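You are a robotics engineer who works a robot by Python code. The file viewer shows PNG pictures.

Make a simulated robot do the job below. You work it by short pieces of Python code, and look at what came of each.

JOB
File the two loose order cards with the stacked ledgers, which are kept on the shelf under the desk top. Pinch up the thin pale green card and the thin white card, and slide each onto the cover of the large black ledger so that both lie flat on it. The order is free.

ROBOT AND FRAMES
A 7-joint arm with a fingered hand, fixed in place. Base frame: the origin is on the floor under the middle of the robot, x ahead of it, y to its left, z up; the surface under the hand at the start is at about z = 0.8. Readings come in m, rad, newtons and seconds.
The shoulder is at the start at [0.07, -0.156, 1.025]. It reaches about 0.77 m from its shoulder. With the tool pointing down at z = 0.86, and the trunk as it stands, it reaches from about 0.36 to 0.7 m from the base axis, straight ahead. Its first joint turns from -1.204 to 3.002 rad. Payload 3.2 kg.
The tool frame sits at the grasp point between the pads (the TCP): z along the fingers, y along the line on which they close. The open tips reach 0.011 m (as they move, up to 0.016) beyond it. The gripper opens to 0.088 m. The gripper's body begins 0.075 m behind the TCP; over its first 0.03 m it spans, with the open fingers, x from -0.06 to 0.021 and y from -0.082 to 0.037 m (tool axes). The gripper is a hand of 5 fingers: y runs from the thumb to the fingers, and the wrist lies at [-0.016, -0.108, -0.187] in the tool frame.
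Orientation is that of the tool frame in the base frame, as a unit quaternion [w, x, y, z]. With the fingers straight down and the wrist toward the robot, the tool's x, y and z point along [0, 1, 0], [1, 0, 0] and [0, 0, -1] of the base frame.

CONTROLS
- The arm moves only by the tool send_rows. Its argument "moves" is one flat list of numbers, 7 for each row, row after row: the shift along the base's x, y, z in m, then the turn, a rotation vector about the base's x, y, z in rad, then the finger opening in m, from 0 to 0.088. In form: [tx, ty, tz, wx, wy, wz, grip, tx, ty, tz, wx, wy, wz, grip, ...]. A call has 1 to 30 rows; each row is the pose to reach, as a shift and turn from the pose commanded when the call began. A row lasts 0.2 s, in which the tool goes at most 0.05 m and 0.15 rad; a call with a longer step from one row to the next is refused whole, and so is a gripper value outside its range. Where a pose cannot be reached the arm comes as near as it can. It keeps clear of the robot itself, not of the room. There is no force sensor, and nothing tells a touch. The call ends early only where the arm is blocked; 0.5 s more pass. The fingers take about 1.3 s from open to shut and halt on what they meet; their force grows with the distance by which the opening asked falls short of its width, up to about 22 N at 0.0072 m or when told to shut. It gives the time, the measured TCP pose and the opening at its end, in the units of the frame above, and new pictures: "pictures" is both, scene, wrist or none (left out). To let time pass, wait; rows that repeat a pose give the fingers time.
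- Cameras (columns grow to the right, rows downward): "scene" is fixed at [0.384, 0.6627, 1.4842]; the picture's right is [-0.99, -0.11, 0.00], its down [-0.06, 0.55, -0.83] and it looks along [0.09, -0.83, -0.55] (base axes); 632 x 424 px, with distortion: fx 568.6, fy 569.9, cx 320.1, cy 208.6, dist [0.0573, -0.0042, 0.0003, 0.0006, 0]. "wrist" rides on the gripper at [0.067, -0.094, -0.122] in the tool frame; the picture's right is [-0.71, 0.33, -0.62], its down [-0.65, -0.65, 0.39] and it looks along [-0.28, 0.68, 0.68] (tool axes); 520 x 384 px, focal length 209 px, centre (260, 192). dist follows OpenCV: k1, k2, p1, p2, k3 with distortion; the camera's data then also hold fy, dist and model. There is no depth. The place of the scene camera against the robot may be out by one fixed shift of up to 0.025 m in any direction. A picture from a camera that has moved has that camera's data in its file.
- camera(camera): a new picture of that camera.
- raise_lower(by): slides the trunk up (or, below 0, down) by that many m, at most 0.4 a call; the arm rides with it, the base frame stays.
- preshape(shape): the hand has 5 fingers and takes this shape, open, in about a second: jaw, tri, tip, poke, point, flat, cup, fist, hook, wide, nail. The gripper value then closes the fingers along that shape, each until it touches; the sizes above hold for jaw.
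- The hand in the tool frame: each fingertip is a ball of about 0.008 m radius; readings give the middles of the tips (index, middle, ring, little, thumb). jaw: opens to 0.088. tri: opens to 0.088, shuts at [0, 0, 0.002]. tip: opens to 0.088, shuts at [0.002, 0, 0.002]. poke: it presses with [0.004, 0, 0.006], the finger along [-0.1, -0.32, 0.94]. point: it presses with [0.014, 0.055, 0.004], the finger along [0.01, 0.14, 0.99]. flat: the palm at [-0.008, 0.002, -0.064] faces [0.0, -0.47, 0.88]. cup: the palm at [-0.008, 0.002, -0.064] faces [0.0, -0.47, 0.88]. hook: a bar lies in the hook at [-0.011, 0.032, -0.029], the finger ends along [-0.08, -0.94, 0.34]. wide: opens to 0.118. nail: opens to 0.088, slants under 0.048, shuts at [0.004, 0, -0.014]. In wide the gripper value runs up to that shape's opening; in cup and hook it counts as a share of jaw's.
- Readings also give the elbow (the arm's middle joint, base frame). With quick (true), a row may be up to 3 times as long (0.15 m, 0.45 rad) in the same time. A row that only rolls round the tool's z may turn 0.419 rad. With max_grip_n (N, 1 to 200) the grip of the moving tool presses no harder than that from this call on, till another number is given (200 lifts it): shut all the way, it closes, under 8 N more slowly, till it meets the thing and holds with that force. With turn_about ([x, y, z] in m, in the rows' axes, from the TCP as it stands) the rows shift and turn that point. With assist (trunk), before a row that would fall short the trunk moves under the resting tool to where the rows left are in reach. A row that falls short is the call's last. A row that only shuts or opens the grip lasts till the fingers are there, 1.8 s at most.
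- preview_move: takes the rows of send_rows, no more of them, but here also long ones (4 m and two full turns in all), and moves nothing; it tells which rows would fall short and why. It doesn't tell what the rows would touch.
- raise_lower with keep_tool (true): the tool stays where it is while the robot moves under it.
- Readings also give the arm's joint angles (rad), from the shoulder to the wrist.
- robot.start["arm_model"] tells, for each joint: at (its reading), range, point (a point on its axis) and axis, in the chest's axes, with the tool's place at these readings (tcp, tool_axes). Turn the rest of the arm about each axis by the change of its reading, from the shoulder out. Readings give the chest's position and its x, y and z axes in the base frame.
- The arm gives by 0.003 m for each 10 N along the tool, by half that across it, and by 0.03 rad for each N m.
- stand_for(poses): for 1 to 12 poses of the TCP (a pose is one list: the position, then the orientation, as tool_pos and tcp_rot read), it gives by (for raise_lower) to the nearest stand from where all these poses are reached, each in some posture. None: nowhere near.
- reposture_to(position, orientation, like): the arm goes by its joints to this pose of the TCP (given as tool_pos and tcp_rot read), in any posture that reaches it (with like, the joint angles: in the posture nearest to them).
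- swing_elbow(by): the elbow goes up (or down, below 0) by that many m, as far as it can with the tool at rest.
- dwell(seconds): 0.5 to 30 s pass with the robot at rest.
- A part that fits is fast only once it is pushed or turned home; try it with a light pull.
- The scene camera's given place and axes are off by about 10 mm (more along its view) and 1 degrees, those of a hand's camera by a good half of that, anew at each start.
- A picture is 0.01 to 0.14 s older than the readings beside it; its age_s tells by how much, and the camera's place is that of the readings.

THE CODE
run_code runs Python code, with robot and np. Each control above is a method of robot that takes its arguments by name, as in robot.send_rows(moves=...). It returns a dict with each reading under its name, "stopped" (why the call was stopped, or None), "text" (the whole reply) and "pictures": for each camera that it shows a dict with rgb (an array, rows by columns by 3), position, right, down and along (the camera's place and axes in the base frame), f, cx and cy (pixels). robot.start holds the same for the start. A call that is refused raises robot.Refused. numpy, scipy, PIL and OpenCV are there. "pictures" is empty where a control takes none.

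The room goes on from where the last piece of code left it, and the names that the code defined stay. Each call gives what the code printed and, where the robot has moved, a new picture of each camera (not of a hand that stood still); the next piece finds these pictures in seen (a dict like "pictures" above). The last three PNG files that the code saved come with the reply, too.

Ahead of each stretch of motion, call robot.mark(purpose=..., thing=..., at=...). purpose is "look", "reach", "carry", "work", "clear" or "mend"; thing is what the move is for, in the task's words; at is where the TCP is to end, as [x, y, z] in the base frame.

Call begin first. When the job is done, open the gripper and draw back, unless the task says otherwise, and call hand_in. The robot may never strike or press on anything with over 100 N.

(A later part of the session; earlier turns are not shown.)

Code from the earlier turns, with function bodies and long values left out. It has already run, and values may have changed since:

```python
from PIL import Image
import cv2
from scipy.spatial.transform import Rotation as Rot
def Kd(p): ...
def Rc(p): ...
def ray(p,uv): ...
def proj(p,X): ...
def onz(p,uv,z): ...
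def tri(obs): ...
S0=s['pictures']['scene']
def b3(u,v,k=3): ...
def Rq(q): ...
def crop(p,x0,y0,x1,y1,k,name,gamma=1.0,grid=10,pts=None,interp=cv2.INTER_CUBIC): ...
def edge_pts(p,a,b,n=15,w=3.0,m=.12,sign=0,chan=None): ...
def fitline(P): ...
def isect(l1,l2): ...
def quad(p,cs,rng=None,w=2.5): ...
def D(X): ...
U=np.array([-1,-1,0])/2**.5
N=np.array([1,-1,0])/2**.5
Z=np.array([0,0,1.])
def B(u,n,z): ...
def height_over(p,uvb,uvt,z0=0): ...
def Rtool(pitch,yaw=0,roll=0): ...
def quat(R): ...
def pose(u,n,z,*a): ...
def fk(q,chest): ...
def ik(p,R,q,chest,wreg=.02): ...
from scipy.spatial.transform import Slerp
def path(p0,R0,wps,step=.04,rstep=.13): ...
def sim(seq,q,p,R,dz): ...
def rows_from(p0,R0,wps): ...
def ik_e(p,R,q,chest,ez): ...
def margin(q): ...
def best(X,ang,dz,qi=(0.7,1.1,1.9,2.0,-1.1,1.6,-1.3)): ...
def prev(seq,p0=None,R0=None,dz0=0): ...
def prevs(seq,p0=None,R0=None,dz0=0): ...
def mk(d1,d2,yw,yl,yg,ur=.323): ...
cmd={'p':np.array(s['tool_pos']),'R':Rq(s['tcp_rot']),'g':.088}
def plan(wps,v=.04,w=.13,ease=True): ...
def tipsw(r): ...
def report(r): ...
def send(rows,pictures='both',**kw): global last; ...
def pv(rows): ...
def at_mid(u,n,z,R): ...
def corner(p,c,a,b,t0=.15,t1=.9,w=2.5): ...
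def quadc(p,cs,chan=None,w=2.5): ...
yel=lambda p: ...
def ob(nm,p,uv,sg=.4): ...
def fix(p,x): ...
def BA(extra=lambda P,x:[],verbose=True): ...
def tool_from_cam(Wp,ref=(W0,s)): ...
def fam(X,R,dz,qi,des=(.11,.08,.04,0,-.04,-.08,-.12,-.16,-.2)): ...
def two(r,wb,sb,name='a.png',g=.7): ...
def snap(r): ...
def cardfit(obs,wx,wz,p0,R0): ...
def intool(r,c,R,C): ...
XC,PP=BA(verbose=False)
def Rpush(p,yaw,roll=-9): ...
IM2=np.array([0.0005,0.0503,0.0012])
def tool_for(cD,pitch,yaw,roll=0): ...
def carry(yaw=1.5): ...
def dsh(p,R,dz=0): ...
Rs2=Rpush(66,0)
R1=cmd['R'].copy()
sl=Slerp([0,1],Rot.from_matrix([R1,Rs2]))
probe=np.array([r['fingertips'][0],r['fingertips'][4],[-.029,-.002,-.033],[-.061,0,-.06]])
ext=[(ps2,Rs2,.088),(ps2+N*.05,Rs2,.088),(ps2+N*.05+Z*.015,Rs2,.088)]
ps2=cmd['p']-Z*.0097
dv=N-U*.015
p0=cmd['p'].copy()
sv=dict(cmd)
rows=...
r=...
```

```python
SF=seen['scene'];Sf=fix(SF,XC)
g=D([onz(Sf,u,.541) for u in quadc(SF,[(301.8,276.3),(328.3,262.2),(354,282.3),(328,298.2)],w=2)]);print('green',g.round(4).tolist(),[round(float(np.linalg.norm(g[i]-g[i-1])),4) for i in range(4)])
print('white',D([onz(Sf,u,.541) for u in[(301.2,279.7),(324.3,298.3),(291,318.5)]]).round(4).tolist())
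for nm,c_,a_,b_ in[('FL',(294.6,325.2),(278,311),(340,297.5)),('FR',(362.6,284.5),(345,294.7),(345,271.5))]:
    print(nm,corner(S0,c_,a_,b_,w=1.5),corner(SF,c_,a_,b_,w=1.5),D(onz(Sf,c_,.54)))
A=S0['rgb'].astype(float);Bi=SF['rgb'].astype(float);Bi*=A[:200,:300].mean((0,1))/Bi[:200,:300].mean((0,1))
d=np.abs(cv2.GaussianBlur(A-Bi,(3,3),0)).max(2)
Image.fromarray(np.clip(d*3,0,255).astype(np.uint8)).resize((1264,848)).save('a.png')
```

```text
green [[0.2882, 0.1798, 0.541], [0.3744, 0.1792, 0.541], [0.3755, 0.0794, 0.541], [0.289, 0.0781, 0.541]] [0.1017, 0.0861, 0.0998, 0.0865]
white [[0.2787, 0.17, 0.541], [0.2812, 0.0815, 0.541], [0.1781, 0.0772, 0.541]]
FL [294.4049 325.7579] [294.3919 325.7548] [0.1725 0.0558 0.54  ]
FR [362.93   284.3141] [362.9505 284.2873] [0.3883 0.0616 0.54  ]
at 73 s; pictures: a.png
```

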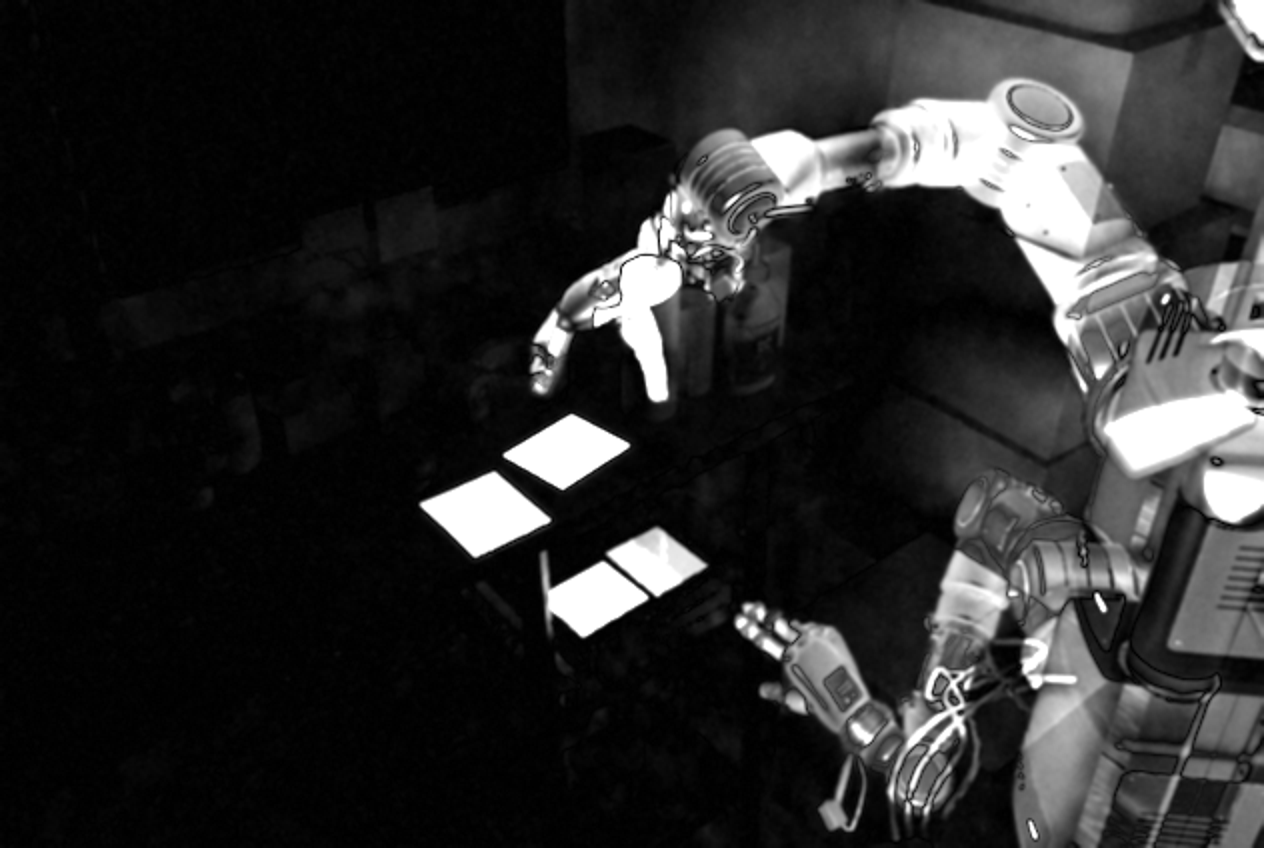

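Request:
hand_in()

```text
Handed in.
```

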